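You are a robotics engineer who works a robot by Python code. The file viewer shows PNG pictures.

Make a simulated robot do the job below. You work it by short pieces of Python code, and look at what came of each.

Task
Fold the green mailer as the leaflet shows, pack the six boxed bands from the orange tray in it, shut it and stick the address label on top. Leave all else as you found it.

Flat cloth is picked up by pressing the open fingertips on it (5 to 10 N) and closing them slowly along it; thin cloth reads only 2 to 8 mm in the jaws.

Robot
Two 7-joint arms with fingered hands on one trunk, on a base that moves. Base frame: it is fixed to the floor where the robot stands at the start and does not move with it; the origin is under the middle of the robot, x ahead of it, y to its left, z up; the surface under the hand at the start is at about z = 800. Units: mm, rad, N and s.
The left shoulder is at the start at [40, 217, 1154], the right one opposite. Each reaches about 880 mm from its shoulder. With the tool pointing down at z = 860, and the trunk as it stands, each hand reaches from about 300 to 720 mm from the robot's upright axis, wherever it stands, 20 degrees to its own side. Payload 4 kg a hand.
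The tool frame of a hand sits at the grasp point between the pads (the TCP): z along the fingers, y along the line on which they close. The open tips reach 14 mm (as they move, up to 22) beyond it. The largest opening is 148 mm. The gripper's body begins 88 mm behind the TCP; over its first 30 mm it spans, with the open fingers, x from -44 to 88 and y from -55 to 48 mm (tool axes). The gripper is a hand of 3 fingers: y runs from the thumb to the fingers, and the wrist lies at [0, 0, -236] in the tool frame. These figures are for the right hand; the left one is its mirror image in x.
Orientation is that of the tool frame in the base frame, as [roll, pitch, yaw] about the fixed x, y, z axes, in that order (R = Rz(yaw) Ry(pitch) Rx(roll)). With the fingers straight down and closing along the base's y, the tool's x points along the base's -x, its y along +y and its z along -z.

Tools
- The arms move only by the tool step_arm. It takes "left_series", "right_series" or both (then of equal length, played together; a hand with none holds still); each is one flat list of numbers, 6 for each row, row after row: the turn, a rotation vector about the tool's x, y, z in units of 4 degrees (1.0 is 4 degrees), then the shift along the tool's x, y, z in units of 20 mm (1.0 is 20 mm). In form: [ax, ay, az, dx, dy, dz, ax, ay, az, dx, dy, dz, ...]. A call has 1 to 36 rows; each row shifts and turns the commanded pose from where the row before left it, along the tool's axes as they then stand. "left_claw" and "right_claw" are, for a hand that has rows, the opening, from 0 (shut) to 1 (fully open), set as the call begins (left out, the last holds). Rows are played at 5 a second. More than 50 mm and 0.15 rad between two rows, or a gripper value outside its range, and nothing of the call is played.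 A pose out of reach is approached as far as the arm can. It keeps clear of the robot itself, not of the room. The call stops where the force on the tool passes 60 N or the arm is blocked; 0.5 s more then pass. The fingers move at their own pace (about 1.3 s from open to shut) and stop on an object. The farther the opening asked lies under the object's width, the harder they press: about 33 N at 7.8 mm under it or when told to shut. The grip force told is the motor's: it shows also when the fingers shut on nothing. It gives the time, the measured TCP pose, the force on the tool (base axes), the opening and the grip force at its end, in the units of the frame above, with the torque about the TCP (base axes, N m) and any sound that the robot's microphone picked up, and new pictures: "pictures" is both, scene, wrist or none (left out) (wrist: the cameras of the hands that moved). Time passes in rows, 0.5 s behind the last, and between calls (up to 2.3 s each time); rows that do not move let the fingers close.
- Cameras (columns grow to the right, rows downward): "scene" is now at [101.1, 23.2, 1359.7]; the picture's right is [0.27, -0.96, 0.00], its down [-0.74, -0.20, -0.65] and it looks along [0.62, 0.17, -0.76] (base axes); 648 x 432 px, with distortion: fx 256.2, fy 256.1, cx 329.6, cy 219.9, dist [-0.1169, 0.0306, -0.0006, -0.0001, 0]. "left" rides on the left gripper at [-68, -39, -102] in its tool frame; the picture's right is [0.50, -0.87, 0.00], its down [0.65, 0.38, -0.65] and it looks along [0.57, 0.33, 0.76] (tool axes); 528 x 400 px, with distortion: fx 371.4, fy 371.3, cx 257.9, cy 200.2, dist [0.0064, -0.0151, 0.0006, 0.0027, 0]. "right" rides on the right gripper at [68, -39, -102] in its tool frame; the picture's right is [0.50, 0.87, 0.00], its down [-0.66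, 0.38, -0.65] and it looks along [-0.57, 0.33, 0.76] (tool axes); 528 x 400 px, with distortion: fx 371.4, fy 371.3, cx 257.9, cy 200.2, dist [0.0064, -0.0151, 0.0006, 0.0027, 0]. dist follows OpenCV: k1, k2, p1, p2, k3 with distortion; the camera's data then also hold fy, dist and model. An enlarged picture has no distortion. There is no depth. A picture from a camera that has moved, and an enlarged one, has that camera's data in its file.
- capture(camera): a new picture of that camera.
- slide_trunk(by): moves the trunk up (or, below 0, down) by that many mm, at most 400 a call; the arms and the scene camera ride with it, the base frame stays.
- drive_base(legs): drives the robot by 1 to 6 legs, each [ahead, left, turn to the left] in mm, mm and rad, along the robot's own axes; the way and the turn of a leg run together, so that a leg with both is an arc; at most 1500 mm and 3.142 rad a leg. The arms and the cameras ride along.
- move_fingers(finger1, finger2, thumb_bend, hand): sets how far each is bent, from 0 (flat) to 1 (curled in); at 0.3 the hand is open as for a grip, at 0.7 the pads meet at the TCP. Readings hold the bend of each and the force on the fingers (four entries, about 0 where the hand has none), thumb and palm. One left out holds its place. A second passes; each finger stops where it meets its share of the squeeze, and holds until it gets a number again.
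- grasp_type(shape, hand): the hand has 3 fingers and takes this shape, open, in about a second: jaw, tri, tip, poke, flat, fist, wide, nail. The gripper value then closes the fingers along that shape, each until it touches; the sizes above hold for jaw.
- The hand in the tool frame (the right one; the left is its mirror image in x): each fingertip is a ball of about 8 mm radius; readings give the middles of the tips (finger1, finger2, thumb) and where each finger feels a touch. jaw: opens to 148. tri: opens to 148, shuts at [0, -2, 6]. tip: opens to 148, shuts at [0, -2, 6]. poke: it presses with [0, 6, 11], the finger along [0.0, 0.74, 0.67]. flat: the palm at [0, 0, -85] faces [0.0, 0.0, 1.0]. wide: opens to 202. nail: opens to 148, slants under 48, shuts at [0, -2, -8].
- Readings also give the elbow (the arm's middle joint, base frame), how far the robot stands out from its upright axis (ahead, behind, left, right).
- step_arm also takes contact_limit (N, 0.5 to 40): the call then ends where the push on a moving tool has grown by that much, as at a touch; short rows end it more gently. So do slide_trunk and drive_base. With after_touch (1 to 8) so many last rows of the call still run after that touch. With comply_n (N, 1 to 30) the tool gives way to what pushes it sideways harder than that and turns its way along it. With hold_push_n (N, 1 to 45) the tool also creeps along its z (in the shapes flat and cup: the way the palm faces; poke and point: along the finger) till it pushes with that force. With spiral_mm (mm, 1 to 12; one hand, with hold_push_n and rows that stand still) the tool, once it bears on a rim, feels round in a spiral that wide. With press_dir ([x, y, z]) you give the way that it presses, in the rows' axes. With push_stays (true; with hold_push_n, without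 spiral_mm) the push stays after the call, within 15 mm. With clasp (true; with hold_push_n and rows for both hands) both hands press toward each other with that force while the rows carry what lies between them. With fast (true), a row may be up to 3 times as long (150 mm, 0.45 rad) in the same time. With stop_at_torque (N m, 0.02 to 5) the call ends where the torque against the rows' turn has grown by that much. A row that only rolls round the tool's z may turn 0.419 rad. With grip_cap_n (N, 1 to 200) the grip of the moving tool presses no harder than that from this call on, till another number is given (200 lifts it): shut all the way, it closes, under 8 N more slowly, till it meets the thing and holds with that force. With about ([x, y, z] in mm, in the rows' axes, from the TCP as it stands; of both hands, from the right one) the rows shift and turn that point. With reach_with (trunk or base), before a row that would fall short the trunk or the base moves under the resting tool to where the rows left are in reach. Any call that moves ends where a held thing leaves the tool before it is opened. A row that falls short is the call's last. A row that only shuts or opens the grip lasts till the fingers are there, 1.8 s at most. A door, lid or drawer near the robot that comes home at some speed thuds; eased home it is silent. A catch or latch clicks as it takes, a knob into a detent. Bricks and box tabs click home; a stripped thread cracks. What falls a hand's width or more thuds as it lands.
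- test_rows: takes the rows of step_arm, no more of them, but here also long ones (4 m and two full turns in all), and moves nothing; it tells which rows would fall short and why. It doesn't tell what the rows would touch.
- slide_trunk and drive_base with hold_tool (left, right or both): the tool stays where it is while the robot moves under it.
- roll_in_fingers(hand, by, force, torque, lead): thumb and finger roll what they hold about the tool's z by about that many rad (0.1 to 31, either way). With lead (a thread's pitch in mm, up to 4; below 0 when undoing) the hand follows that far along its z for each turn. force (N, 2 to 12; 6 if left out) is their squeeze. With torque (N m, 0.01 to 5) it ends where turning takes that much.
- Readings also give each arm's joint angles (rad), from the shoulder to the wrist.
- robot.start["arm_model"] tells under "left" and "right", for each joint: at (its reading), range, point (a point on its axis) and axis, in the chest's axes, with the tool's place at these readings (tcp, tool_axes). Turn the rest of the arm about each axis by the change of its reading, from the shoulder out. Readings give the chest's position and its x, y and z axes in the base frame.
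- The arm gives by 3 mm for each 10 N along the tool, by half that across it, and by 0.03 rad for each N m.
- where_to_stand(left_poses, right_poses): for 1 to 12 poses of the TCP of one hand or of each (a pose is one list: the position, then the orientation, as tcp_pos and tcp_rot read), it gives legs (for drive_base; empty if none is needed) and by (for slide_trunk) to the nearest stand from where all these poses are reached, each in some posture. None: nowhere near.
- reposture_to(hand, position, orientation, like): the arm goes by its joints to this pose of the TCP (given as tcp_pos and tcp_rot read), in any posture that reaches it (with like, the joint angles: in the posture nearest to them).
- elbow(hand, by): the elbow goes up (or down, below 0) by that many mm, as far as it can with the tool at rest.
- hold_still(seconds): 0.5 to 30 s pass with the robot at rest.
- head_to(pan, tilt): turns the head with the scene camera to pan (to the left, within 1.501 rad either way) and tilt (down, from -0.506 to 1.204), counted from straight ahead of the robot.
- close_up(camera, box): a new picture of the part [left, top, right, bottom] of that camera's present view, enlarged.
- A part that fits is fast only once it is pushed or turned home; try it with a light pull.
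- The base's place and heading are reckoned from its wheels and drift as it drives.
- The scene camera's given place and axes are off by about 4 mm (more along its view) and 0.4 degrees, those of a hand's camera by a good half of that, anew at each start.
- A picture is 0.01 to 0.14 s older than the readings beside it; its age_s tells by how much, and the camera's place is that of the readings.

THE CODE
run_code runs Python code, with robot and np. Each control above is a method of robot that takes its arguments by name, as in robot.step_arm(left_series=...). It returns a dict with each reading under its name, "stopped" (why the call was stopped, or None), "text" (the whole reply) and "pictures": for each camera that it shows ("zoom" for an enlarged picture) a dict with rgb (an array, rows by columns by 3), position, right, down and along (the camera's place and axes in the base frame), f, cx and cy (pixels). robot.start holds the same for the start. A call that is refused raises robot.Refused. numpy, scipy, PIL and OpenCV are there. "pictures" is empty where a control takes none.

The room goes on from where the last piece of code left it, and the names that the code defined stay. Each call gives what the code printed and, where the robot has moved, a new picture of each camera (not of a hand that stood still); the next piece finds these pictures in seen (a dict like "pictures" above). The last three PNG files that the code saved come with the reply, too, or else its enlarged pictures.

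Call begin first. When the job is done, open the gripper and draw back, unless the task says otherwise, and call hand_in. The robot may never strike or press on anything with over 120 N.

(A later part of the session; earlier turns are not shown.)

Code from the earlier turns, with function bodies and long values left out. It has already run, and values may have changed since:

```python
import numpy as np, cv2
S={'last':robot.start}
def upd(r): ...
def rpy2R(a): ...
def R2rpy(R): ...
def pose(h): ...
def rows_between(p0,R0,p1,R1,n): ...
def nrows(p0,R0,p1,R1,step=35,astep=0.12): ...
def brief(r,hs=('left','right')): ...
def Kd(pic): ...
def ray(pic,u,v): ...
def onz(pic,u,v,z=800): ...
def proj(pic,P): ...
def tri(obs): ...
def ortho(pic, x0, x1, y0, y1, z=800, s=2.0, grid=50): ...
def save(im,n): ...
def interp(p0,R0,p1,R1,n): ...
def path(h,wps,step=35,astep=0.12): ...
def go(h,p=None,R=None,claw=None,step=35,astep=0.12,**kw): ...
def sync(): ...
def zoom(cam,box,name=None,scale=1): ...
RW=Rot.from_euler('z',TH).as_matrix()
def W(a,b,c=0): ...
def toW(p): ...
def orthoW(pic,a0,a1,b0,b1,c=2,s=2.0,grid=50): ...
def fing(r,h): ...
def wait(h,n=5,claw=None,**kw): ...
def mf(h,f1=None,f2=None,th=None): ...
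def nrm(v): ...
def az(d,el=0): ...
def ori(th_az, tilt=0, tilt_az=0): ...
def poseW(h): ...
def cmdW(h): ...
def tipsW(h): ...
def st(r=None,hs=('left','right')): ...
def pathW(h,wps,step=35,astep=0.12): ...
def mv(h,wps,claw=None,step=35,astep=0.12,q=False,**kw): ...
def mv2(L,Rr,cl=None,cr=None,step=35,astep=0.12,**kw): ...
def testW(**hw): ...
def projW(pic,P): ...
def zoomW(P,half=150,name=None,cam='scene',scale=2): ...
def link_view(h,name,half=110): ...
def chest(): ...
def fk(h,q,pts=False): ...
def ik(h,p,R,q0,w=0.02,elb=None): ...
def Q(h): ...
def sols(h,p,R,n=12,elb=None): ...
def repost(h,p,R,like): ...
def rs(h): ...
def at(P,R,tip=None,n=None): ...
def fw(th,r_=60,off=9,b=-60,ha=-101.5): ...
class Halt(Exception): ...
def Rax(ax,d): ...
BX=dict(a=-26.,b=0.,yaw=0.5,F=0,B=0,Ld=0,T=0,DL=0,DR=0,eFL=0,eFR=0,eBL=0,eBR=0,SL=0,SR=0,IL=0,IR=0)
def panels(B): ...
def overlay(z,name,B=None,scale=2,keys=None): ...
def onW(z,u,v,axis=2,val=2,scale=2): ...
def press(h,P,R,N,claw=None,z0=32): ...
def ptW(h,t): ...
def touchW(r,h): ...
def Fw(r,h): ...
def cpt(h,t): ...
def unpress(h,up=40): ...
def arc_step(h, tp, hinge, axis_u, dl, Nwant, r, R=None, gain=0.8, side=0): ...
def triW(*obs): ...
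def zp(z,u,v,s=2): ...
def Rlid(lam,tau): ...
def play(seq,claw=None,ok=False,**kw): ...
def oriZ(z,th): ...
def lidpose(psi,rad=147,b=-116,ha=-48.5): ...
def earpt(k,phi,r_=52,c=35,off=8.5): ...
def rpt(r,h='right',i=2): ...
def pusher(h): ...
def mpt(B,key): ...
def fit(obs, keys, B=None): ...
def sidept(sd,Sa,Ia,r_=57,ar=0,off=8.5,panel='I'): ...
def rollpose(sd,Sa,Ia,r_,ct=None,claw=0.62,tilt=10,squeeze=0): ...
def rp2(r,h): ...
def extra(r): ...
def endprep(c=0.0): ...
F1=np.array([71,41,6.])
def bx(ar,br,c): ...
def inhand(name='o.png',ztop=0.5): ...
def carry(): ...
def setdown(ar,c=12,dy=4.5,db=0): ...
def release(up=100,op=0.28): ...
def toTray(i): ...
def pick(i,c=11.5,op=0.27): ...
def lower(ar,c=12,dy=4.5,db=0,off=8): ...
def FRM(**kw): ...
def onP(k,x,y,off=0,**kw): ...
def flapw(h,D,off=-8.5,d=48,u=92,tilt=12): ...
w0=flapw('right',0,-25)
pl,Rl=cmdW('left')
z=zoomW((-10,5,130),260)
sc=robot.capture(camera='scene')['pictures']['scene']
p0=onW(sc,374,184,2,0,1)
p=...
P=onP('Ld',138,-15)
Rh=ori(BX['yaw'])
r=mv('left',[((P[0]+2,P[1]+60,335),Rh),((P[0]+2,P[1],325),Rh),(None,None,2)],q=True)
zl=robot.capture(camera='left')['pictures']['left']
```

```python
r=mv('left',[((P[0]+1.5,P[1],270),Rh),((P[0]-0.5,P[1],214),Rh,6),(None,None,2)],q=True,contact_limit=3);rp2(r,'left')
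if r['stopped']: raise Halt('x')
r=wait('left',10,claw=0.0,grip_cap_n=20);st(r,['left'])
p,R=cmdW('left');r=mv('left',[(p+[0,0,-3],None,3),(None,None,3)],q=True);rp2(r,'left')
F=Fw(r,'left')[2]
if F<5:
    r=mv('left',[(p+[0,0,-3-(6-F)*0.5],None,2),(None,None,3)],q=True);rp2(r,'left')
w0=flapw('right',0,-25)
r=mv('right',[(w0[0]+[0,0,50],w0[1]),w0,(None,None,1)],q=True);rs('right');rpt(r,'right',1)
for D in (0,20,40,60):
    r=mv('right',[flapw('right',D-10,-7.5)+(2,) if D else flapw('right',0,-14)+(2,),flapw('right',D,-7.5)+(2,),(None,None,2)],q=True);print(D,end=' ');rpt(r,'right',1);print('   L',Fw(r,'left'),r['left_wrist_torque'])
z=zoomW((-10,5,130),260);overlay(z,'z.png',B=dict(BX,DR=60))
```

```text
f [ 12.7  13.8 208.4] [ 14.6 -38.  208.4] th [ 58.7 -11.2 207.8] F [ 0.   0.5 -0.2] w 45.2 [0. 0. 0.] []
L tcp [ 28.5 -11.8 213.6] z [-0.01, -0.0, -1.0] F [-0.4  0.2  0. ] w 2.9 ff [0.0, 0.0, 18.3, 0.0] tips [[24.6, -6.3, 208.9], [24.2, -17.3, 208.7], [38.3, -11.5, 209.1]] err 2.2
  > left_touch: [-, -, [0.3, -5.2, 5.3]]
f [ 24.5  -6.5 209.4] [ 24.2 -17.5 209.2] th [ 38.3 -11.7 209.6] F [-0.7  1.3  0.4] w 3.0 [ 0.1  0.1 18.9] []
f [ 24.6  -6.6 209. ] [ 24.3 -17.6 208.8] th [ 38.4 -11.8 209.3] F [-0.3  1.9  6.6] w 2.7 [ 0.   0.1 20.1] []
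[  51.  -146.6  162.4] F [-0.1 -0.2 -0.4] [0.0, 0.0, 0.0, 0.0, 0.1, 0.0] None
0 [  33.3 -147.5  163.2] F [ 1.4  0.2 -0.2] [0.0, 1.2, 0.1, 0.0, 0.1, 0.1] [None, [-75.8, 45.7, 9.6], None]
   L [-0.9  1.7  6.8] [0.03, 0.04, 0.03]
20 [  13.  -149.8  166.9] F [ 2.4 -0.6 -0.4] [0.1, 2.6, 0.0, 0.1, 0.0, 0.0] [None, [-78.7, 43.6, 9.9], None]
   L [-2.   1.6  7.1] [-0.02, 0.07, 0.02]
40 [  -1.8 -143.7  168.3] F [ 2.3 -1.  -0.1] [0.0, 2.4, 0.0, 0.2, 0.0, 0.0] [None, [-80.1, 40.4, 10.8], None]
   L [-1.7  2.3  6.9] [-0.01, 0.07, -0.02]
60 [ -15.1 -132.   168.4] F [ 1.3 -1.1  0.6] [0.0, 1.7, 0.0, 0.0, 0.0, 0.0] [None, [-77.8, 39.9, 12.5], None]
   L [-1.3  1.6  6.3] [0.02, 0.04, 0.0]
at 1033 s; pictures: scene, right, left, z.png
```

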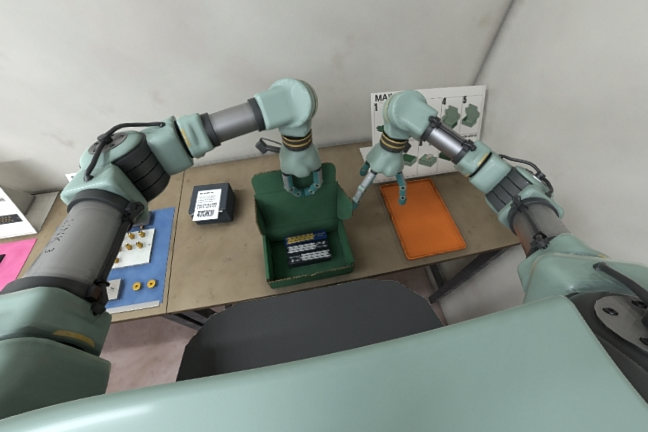

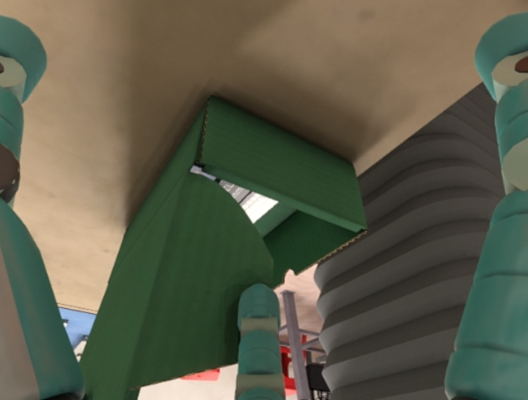

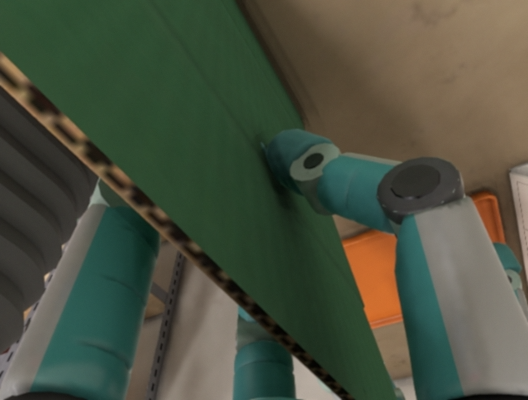

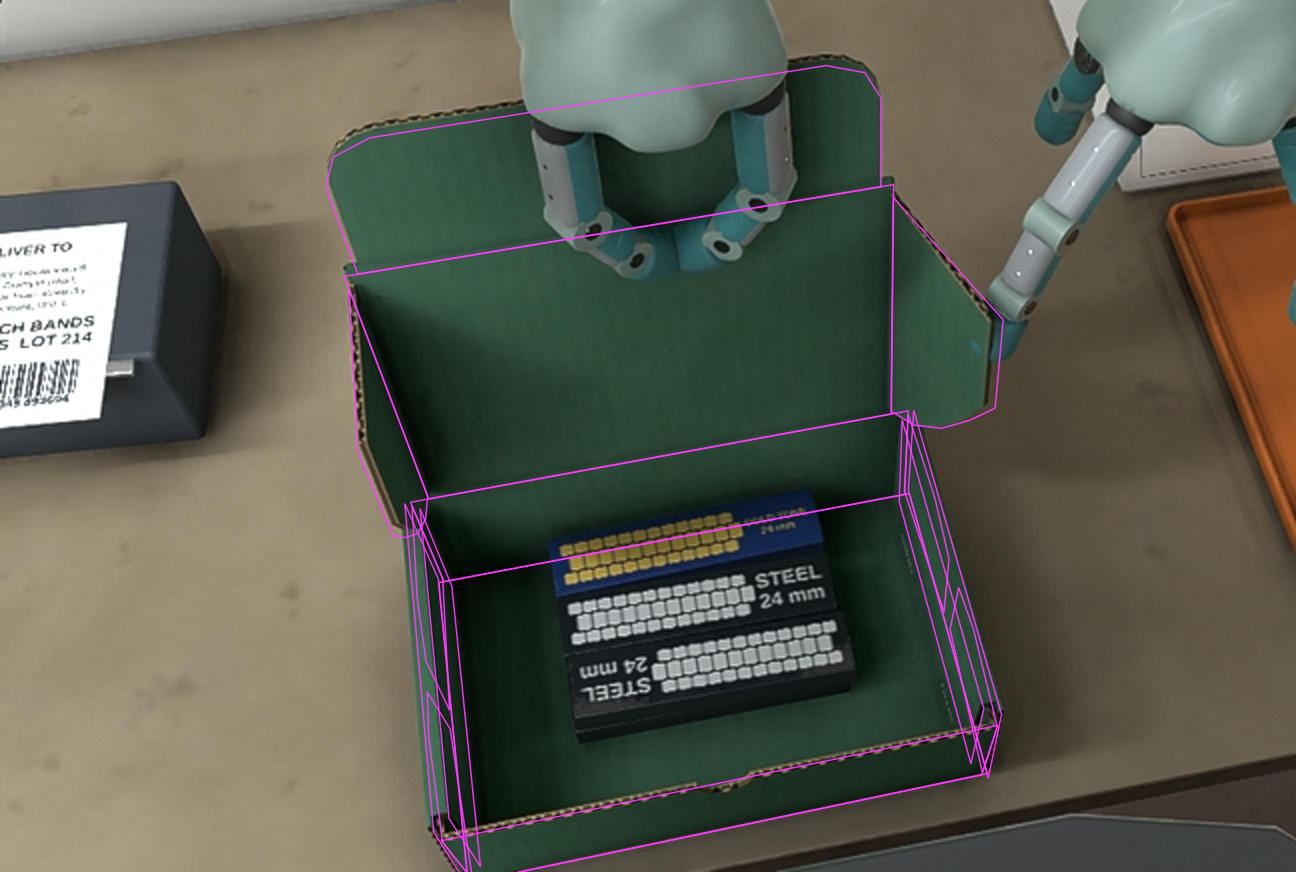

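```python
BX['Ld']=-4.3
for D in (80,100,113,123):
    r=mv('right',[flapw('right',D-8,-7.5,d=47)+(2,),flapw('right',D,-7.5,d=47)+(2,),(None,None,2)],q=True);print(D,end=' ');rpt(r,'right',1);print('   L',Fw(r,'left'),r['left_wrist_torque'])
z=zoomW((-10,5,130),260);overlay(z,'z.png',B=dict(BX,DR=126))
```

```text
80 [ -21.4 -119.3  168.9] F [-0.7 -2.  -0.3] [0.2, 2.0, 0.0, 0.0, 0.1, 0.0] [None, [-79.2, 41.4, 11.6], None]
   L [-0.2  1.7  6.6] [-0.02, 0.08, 0.0]
100 [ -21.9 -100.6  170.9] F [-1.1 -1.6  0.4] [0.0, 1.8, 0.0, 0.1, 0.0, 0.0] [None, [-80.5, 40.2, 12.1], None]
   L [0.5 1.2 5.9] [0.02, 0.08, 0.0]
113 [-21.1 -92.7 169.6] F [-0.8 -1.5  0.6] [0.0, 1.9, 0.1, 0.1, 0.0, 0.1] [None, [-79.1, 39.8, 11.5], None]
   L [0.6 1.5 5.7] [0.01, 0.04, 0.0]
123 [-20.5 -84.1 170.4] F [-1.1 -1.4  0.1] [0.1, 1.7, 0.0, 0.0, 0.0, 0.1] [None, [-79.3, 41.1, 11.7], None]
   L [0.9 0.9 6.6] [0.04, 0.08, 0.01]
at 1039 s; pictures: scene, right, z.png
```

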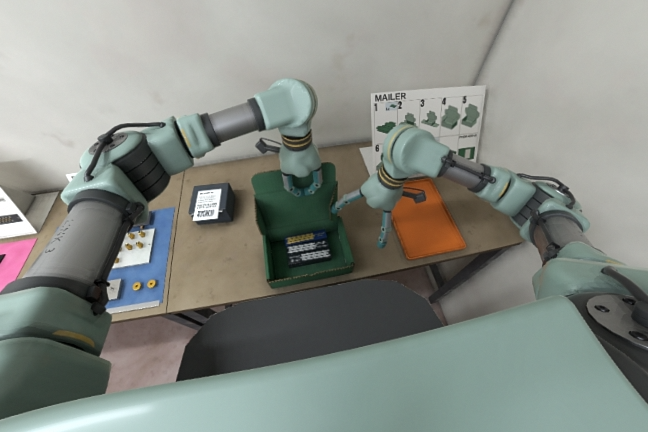

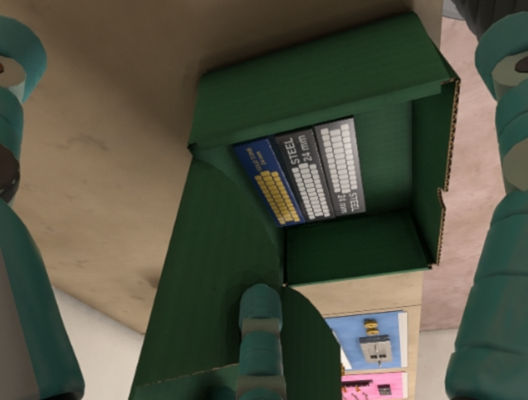

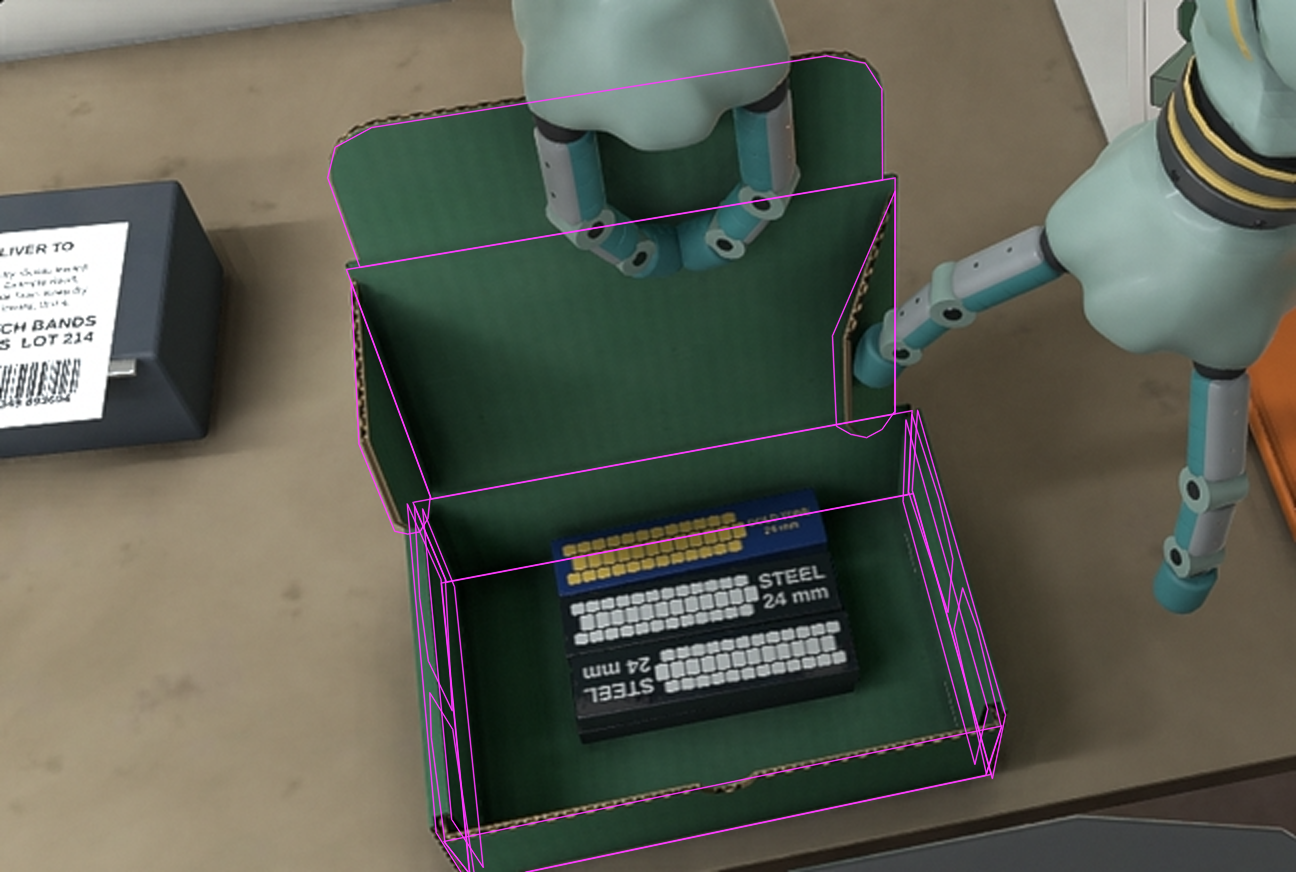

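```python
r=mv('right',[flapw('right',131,-7.5,d=47)+(3,),(None,None,4)],q=True);rpt(r,'right',1)
z1=zoomW((-10,-90,150),110);overlay(z1,'z1.png',B=dict(BX,DR=128),keys=['DR','Ld'])
r=mv('right',[flapw('right',110,-8)+(2,),flapw('right',95,-8)+(2,),flapw('right',85,-14)+(2,),flapw('right',85,-40)+(2,),(None,None,8)],q=True);rpt(r,'right',1)
z=zoomW((-10,5,130),180);overlay(z,'z.png',B=dict(BX,DR=86))
```

```text
[-15.9 -75.4 170.5] F [-2.  -1.2 -0.1] [0.0, 1.8, 0.0, 0.0, 0.0, 0.0] [None, [-80.7, 40.8, 11.4], None]
[ -16.3 -144.   171.5] F [ 0.2 -0.   0.1] [0.1, 0.0, 0.0, 0.0, 0.0, 0.1] None
at 1044 s; pictures: scene, right, z1.png, z.png
```

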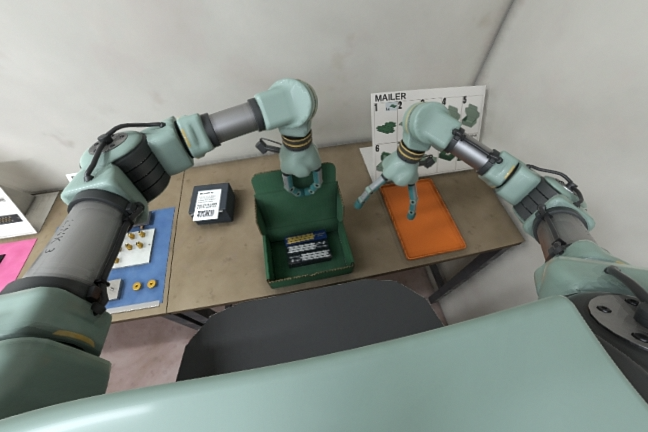

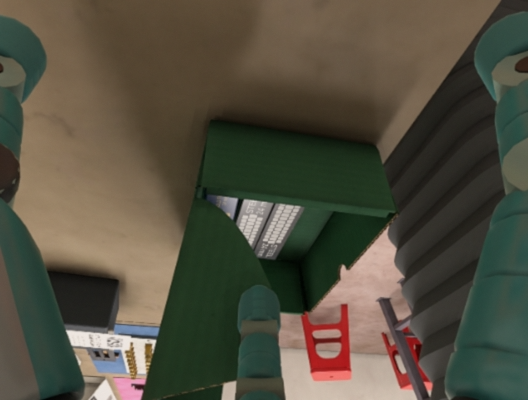

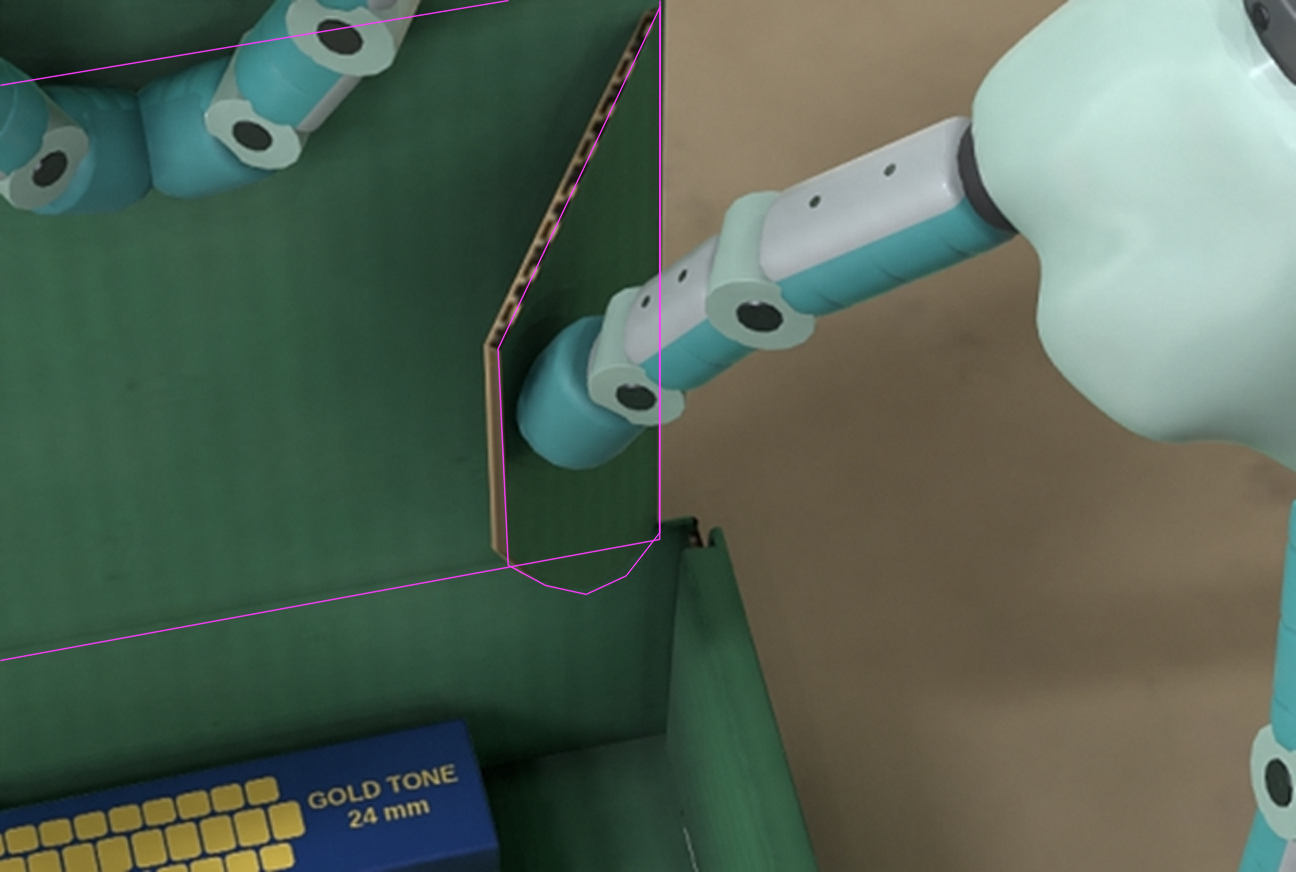

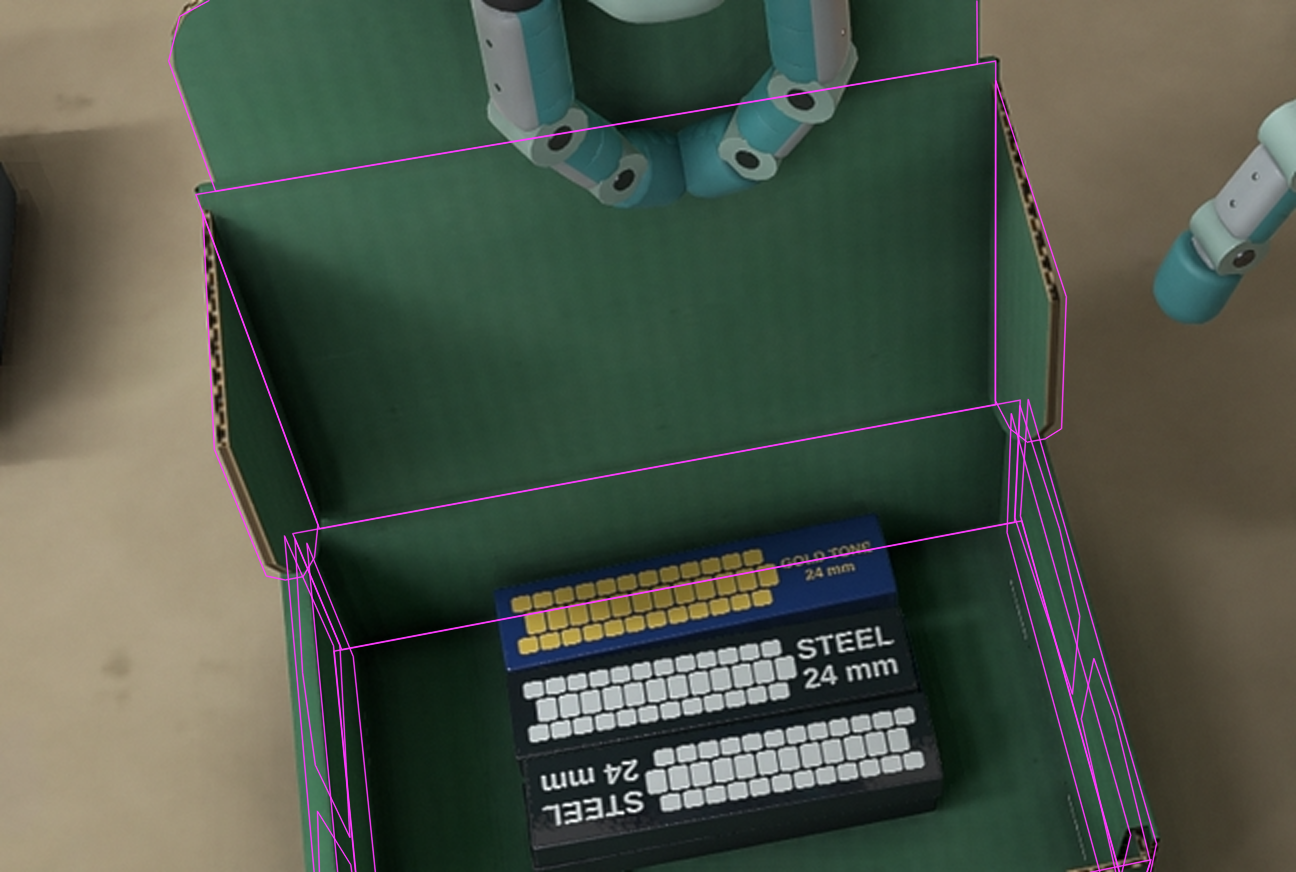

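```python
BX['DR']=88;BX['DL']=87;BX['Ld']=-3.5
PT=np.array([0,-2.5,5.])
def tuckw(T,s=50,v=-5,beta=38,fr=0.85,Ld=None,h='left'):
    kw={} if Ld is None else {'Ld':Ld}
    f=FRM(T=T*fr,**kw)['T'];sg=1 if h=='left' else -1
    zz=-f[1]*np.cos(np.radians(beta))-sg*f[2]*np.sin(np.radians(beta))
    R=oriZ(zz,-f[3])
    return at(onP('T',s,v,0,T=T,**kw),R,PT)
for T in (0,50,98):
    p,R=tuckw(T);print(T,p,'wrist',p+R@[0,0,-236],'cam',p+R@[-68,-39,-102])
t=testW(left=[tuckw(0,beta=0)]+[tuckw(T) for T in (0,20,40,60,80,90,100)])
print(S['last']['left_joint angles'])
```

```text
0 [ 31.7   2.9 271.8] wrist [ 46.5 148.5 456.9] cam [ 72.2 120.  306.5]
50 [-10.3   2.2 255. ] wrist [-125.1  145.6  403.2] cam [ -4.5 118.7 309.3]
98 [-25.1   2.  213.9] wrist [-209.4  144.2  252.6] cam [-56.6 117.8 260. ]
every row is in reach
[1.389, 0.124, -1.494, 1.438, 2.019, -1.946, -1.19]
at 1044 s; pictures: scene
```

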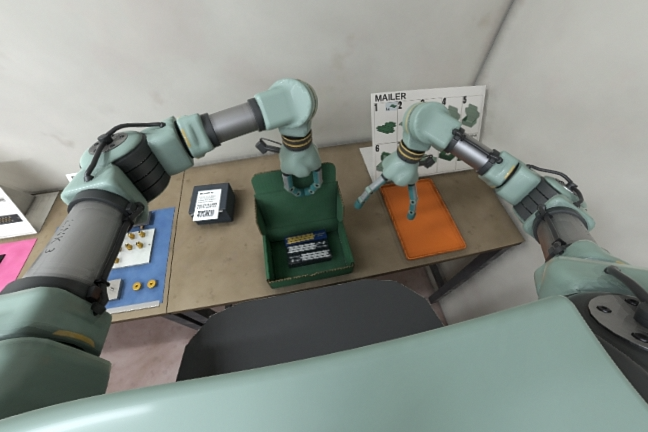

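```python
p,R=cmdW('right');r=mv('right',[(p+[0,-50,30],None)],q=True)
p,R=cmdW('left');r=mv('left',[(p+[0,0,5],None,2),(None,None,1)],q=True)
r=wait('left',7,claw=0.25);rs('left')
r=mv('left',[tuckw(0,beta=0)+(4,),tuckw(0),(None,None,3)],q=True);rp2(r,'left');rs('left')
zl=robot.capture(camera='left')['pictures']['left'];overlay(zl,'l.png',keys=['T','Ld','DL','DR'])
z=zoomW((-10,5,150),220);overlay(z,'z.png')
```

```text
f [ 17.1  16.4 255.6] [ 20.1 -19.  283.4] th [ 57.4   0.1 265.2] F [ 0.1 -0.4  0.1] w 37.6 [0.1 0.  0. ] []
at 1053 s; pictures: scene, right, left, l.png, z.png
```

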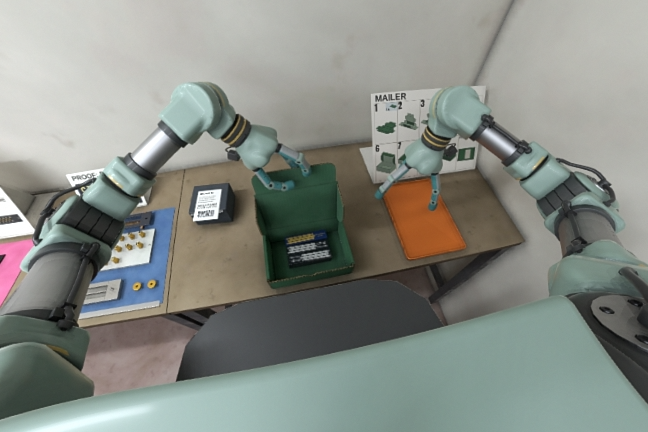

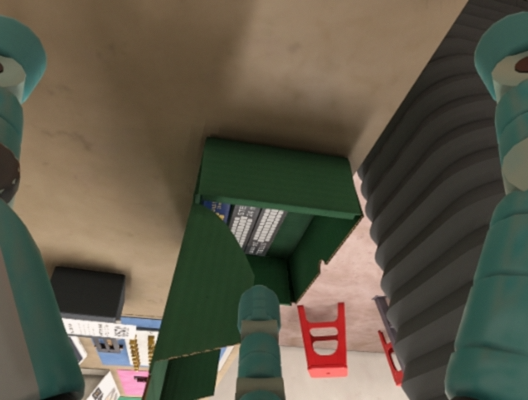

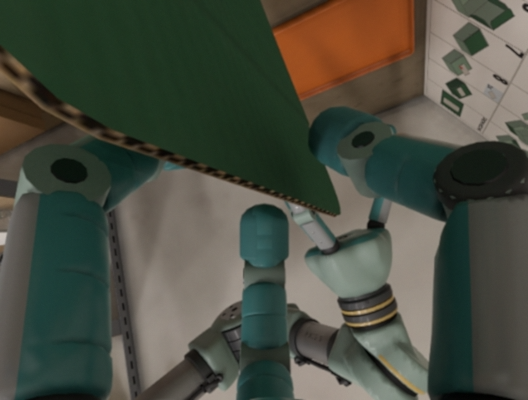

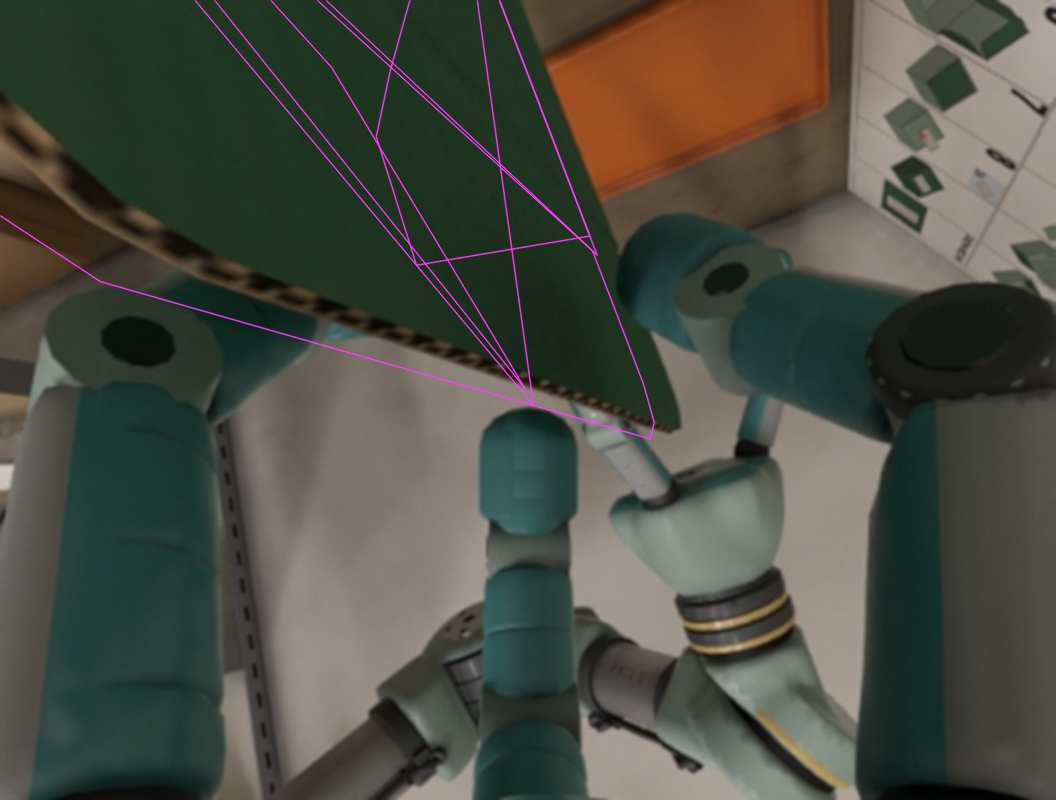

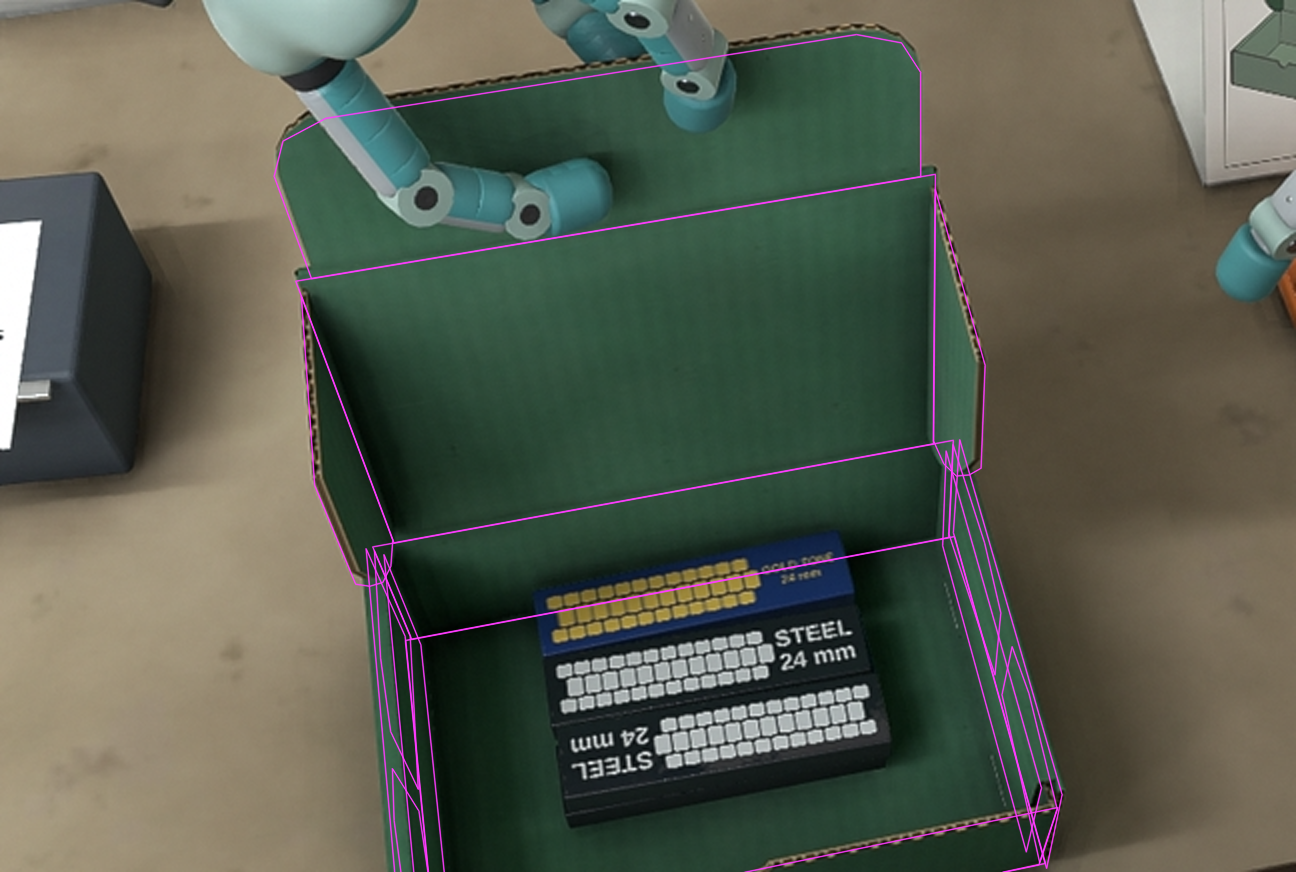

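```python
BX['Ld']=-4.3
r=mv('left',[tuckw(0,s=46)+(2,),(None,None,1)],q=True)
r=wait('left',9,claw=0.0,grip_cap_n=25);st(r,['left'])
for T in (15,30,45):
    r=mv('left',[tuckw(T-7.5,s=46)+(2,),tuckw(T,s=46)+(2,),(None,None,2)],q=True);print(T,end=' ');rp2(r,'left');print('   ',np.array(r['left_wrist_torque'])@RW)
z=zoomW((-10,5,150),220);overlay(z,'z.png',B=dict(BX,T=45))
zr=robot.capture(camera='right')['pictures']['right'];overlay(zr,'r.png',B=dict(BX,T=45))
```

```text
L tcp [ 35.3   1.9 265.4] z [-0.07, -0.61, -0.79] F [ 0.1 -0.4 -0.1] w 3.6 ff [0.1, 0.0, 22.8, 0.0] tips [[30.7, 3.6, 259.5], [31.4, -4.9, 264.3], [43.5, -1.4, 260.4]] err 2.7
  > left_touch: [-, -, [-0.4, -4.1, 5.2]]
15 f [ 17.7   4.9 259. ] [ 18.6  -3.8 264.4] th [ 31.2  -0.2 263.1] F [-0.4 -0.5  0.3] w 3.6 [ 0.   0.  22.6] []
    [ 0.   0.1 -0. ]
30 f [  5.    4.  256.9] [  5.4  -3.7 261.6] th [ 18.   -0.1 263.1] F [-1.   0.5  3.8] w 3.6 [ 0.1  0.  25.3] []
    [-0.   0.2 -0.1]
45 f [ -2.1   4.7 253.5] [ -4.9  -3.3 258.5] th [  9.2  -0.  261.2] F [-1.4  0.1  9.9] w 3.6 [ 0.1  0.  27.1] []
    [-0.   0.1 -0.1]
at 1061 s; pictures: scene, left, z.png, r.png
```

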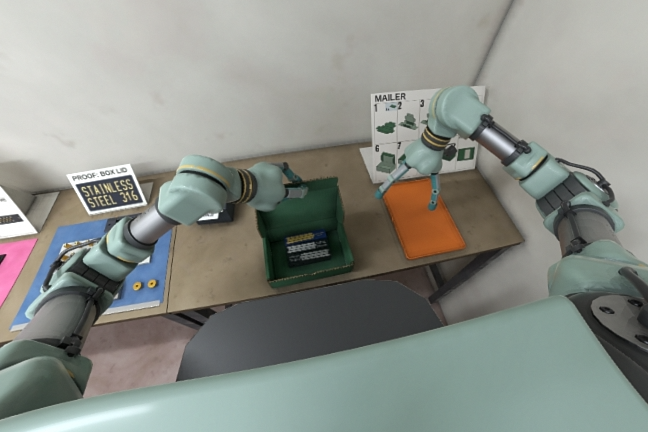

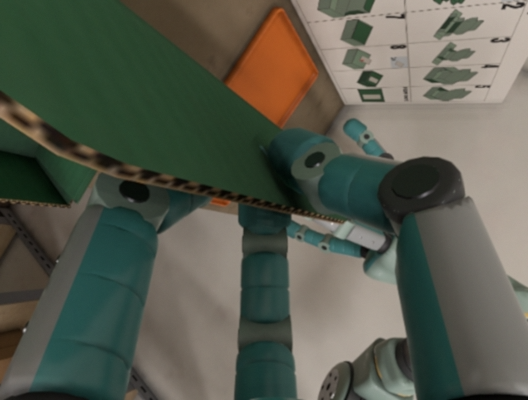

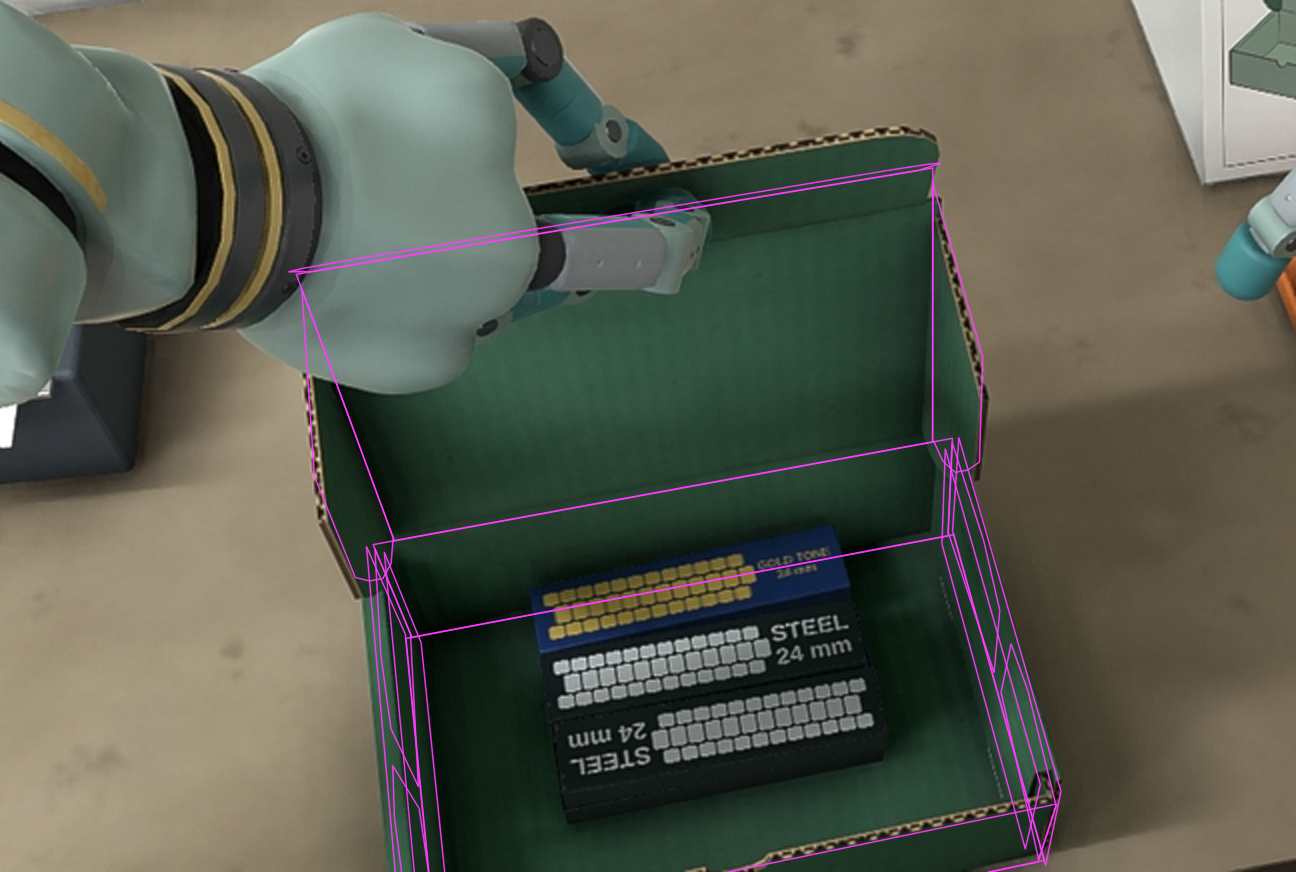

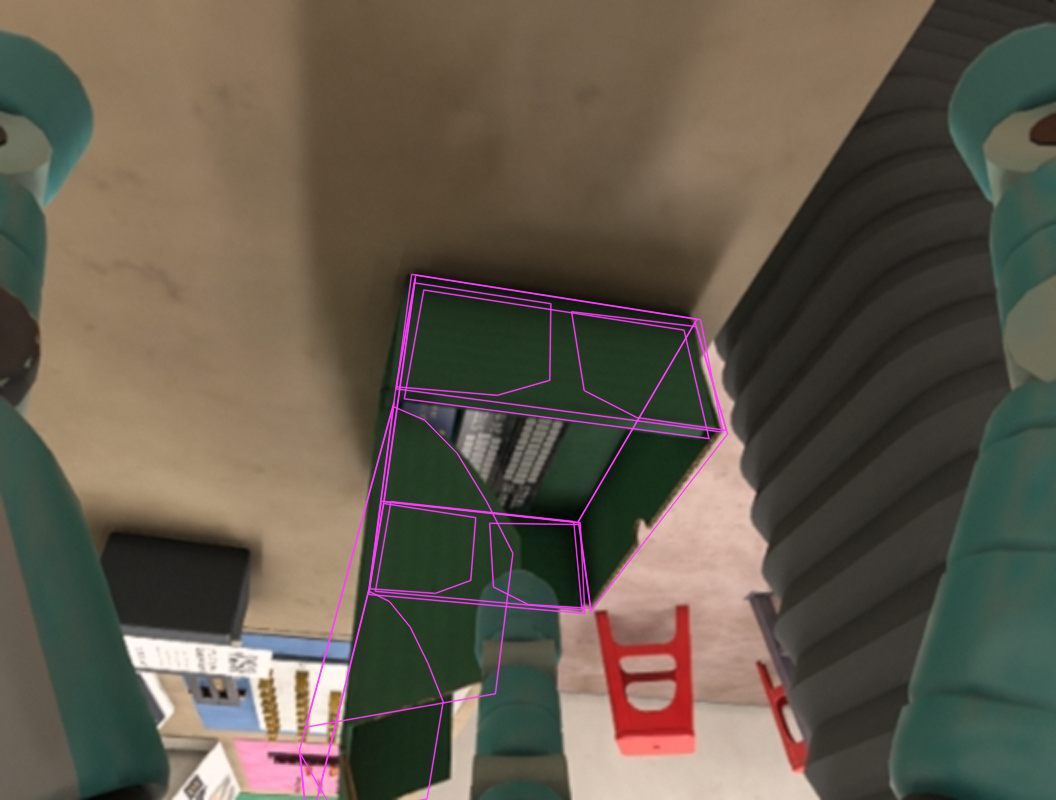

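```python
for T in (55,65,75):
    r=mv('left',[tuckw(T-5,s=46)+(2,),tuckw(T,s=46)+(2,),(None,None,2)],q=True);print(T,end=' ');rp2(r,'left');print('   ',np.round(np.array(r['left_wrist_torque'])@RW,2).tolist(),tuckw(T,s=46)[0],poseW('left')[0])
    if Fw(r,'left')[2]>16: break
z=zoomW((-10,5,150),220);overlay(z,'z.png',B=dict(BX,T=T))
zr=robot.capture(camera='right')['pictures']['right'];overlay(zr,'r.png',B=dict(BX,T=T))
```

```text
55 f [ -6.4   3.9 248.8] [ -9.9  -4.1 253.3] th [  3.5  -0.8 258.2] F [-1.7  1.  11.8] w 3.7 [ 0.1  0.1 27.5] []
    [0.02, 0.01, -0.08] [ -7.9   2.3 249.3] [ -7.7   3.2 255.5]
65 f [-11.2   2.3 242.3] [-15.3  -5.7 245.8] th [ -4.2  -0.9 252.9] F [-1.8  0.1  9.9] w 3.7 [ 0.  0. 27.] []
    [0.01, -0.07, -0.02] [-12.8   2.2 242.1] [-13.5   1.6 248.3]
75 f [-12.9   1.8 233.9] [-17.   -6.4 236.5] th [ -7.5  -1.4 245.4] F [-1.3 -0.2  8.4] w 4.1 [ 0.   0.1 27.6] []
    [-0.01, -0.1, 0.03] [-16.4   2.1 234.2] [-16.    1.1 239.5]
at 1065 s; pictures: scene, left, z.png, r.png
```

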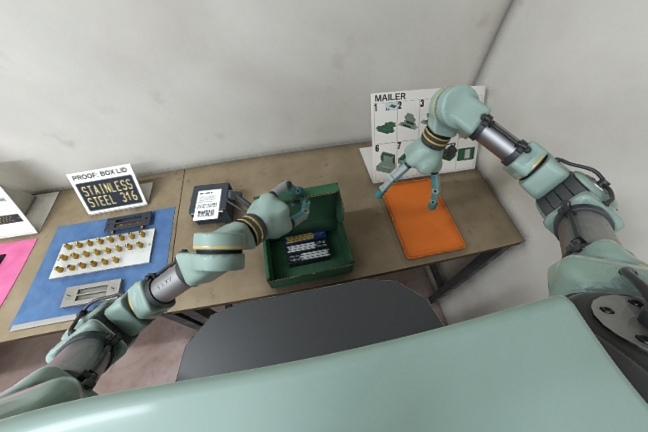

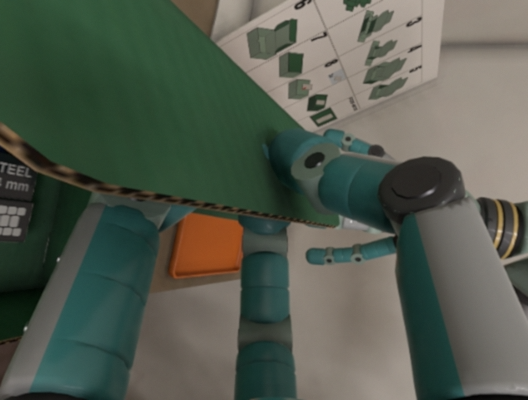

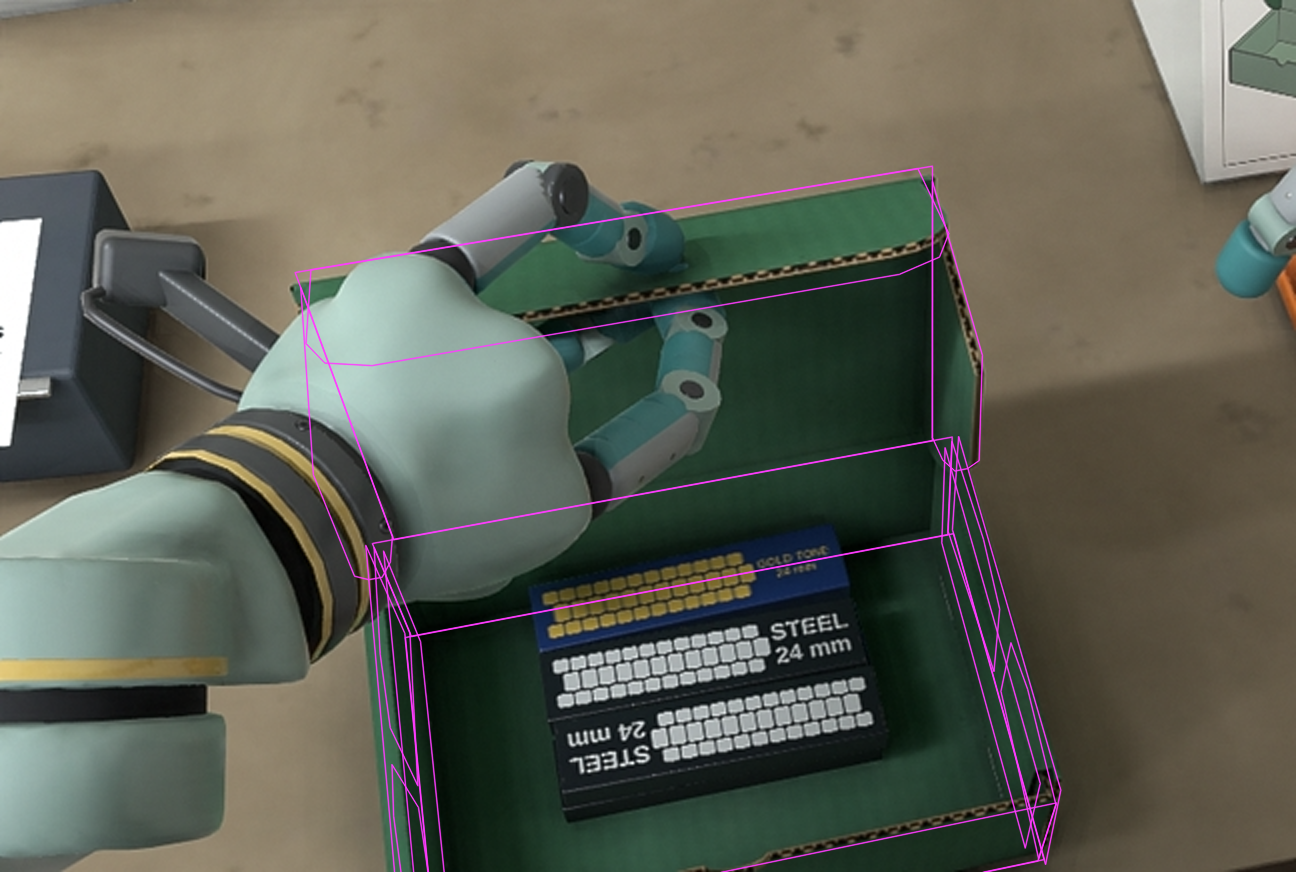

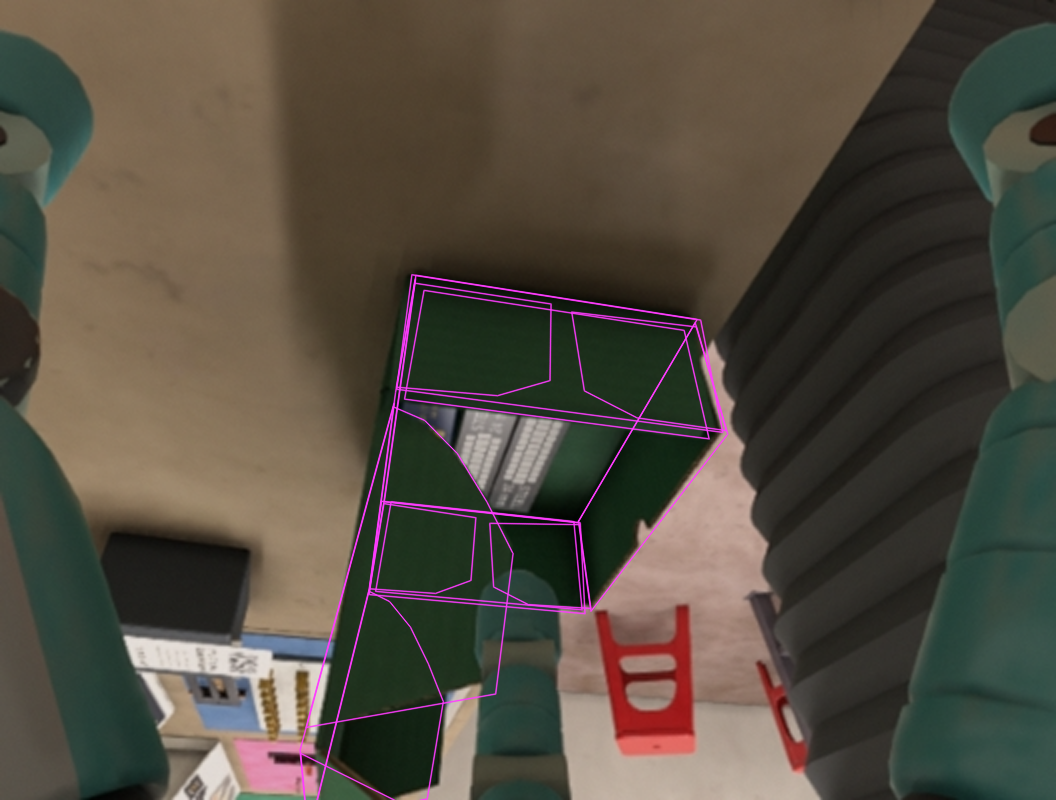

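```python
for T in (85,95,103):
    r=mv('left',[tuckw(T-5,s=46)+(2,),tuckw(T,s=46)+(2,),(None,None,2)],q=True);print(T,end=' ');rp2(r,'left');print('   ',np.round(np.array(r['left_wrist_torque'])@RW,2).tolist(),tuckw(T,s=46)[0],poseW('left')[0])
    if Fw(r,'left')[2]>16: break
z=zoomW((-10,5,150),220);overlay(z,'z.png',B=dict(BX,T=95))
zr=robot.capture(camera='right')['pictures']['right'];overlay(zr,'r.png',B=dict(BX,T=95))
```

```text
85 f [-16.3   2.2 225. ] [-20.7  -6.  227. ] th [-12.7  -1.  237.2] F [-0.9 -0.5  7.9] w 4.1 [ 0.1  0.  27.7] []
    [-0.04, -0.15, -0.02] [-18.5   2.1 225.8] [-20.2   1.5 230.1]
95 f [-14.    4.9 217.6] [-19.5  -4.8 218.6] th [-13.    0.1 229.9] F [-0.8 -0.6  6.3] w 4.1 [ 0.  0. 28.] []
    [-0.06, -0.14, 0.02] [-19.2   2.1 217.2] [-19.4   2.7 221.7]
103 f [-13.4   4.7 210.8] [-18.9  -5.  211.1] th [-13.8  -0.1 223.1] F [-0.6 -0.5  6.7] w 4.1 [ 0.   0.1 28.7] []
    [-0.03, -0.16, 0.01] [-18.7   2.1 210.2] [-19.2   2.4 214.3]
at 1069 s; pictures: scene, left, z.png, r.png
```

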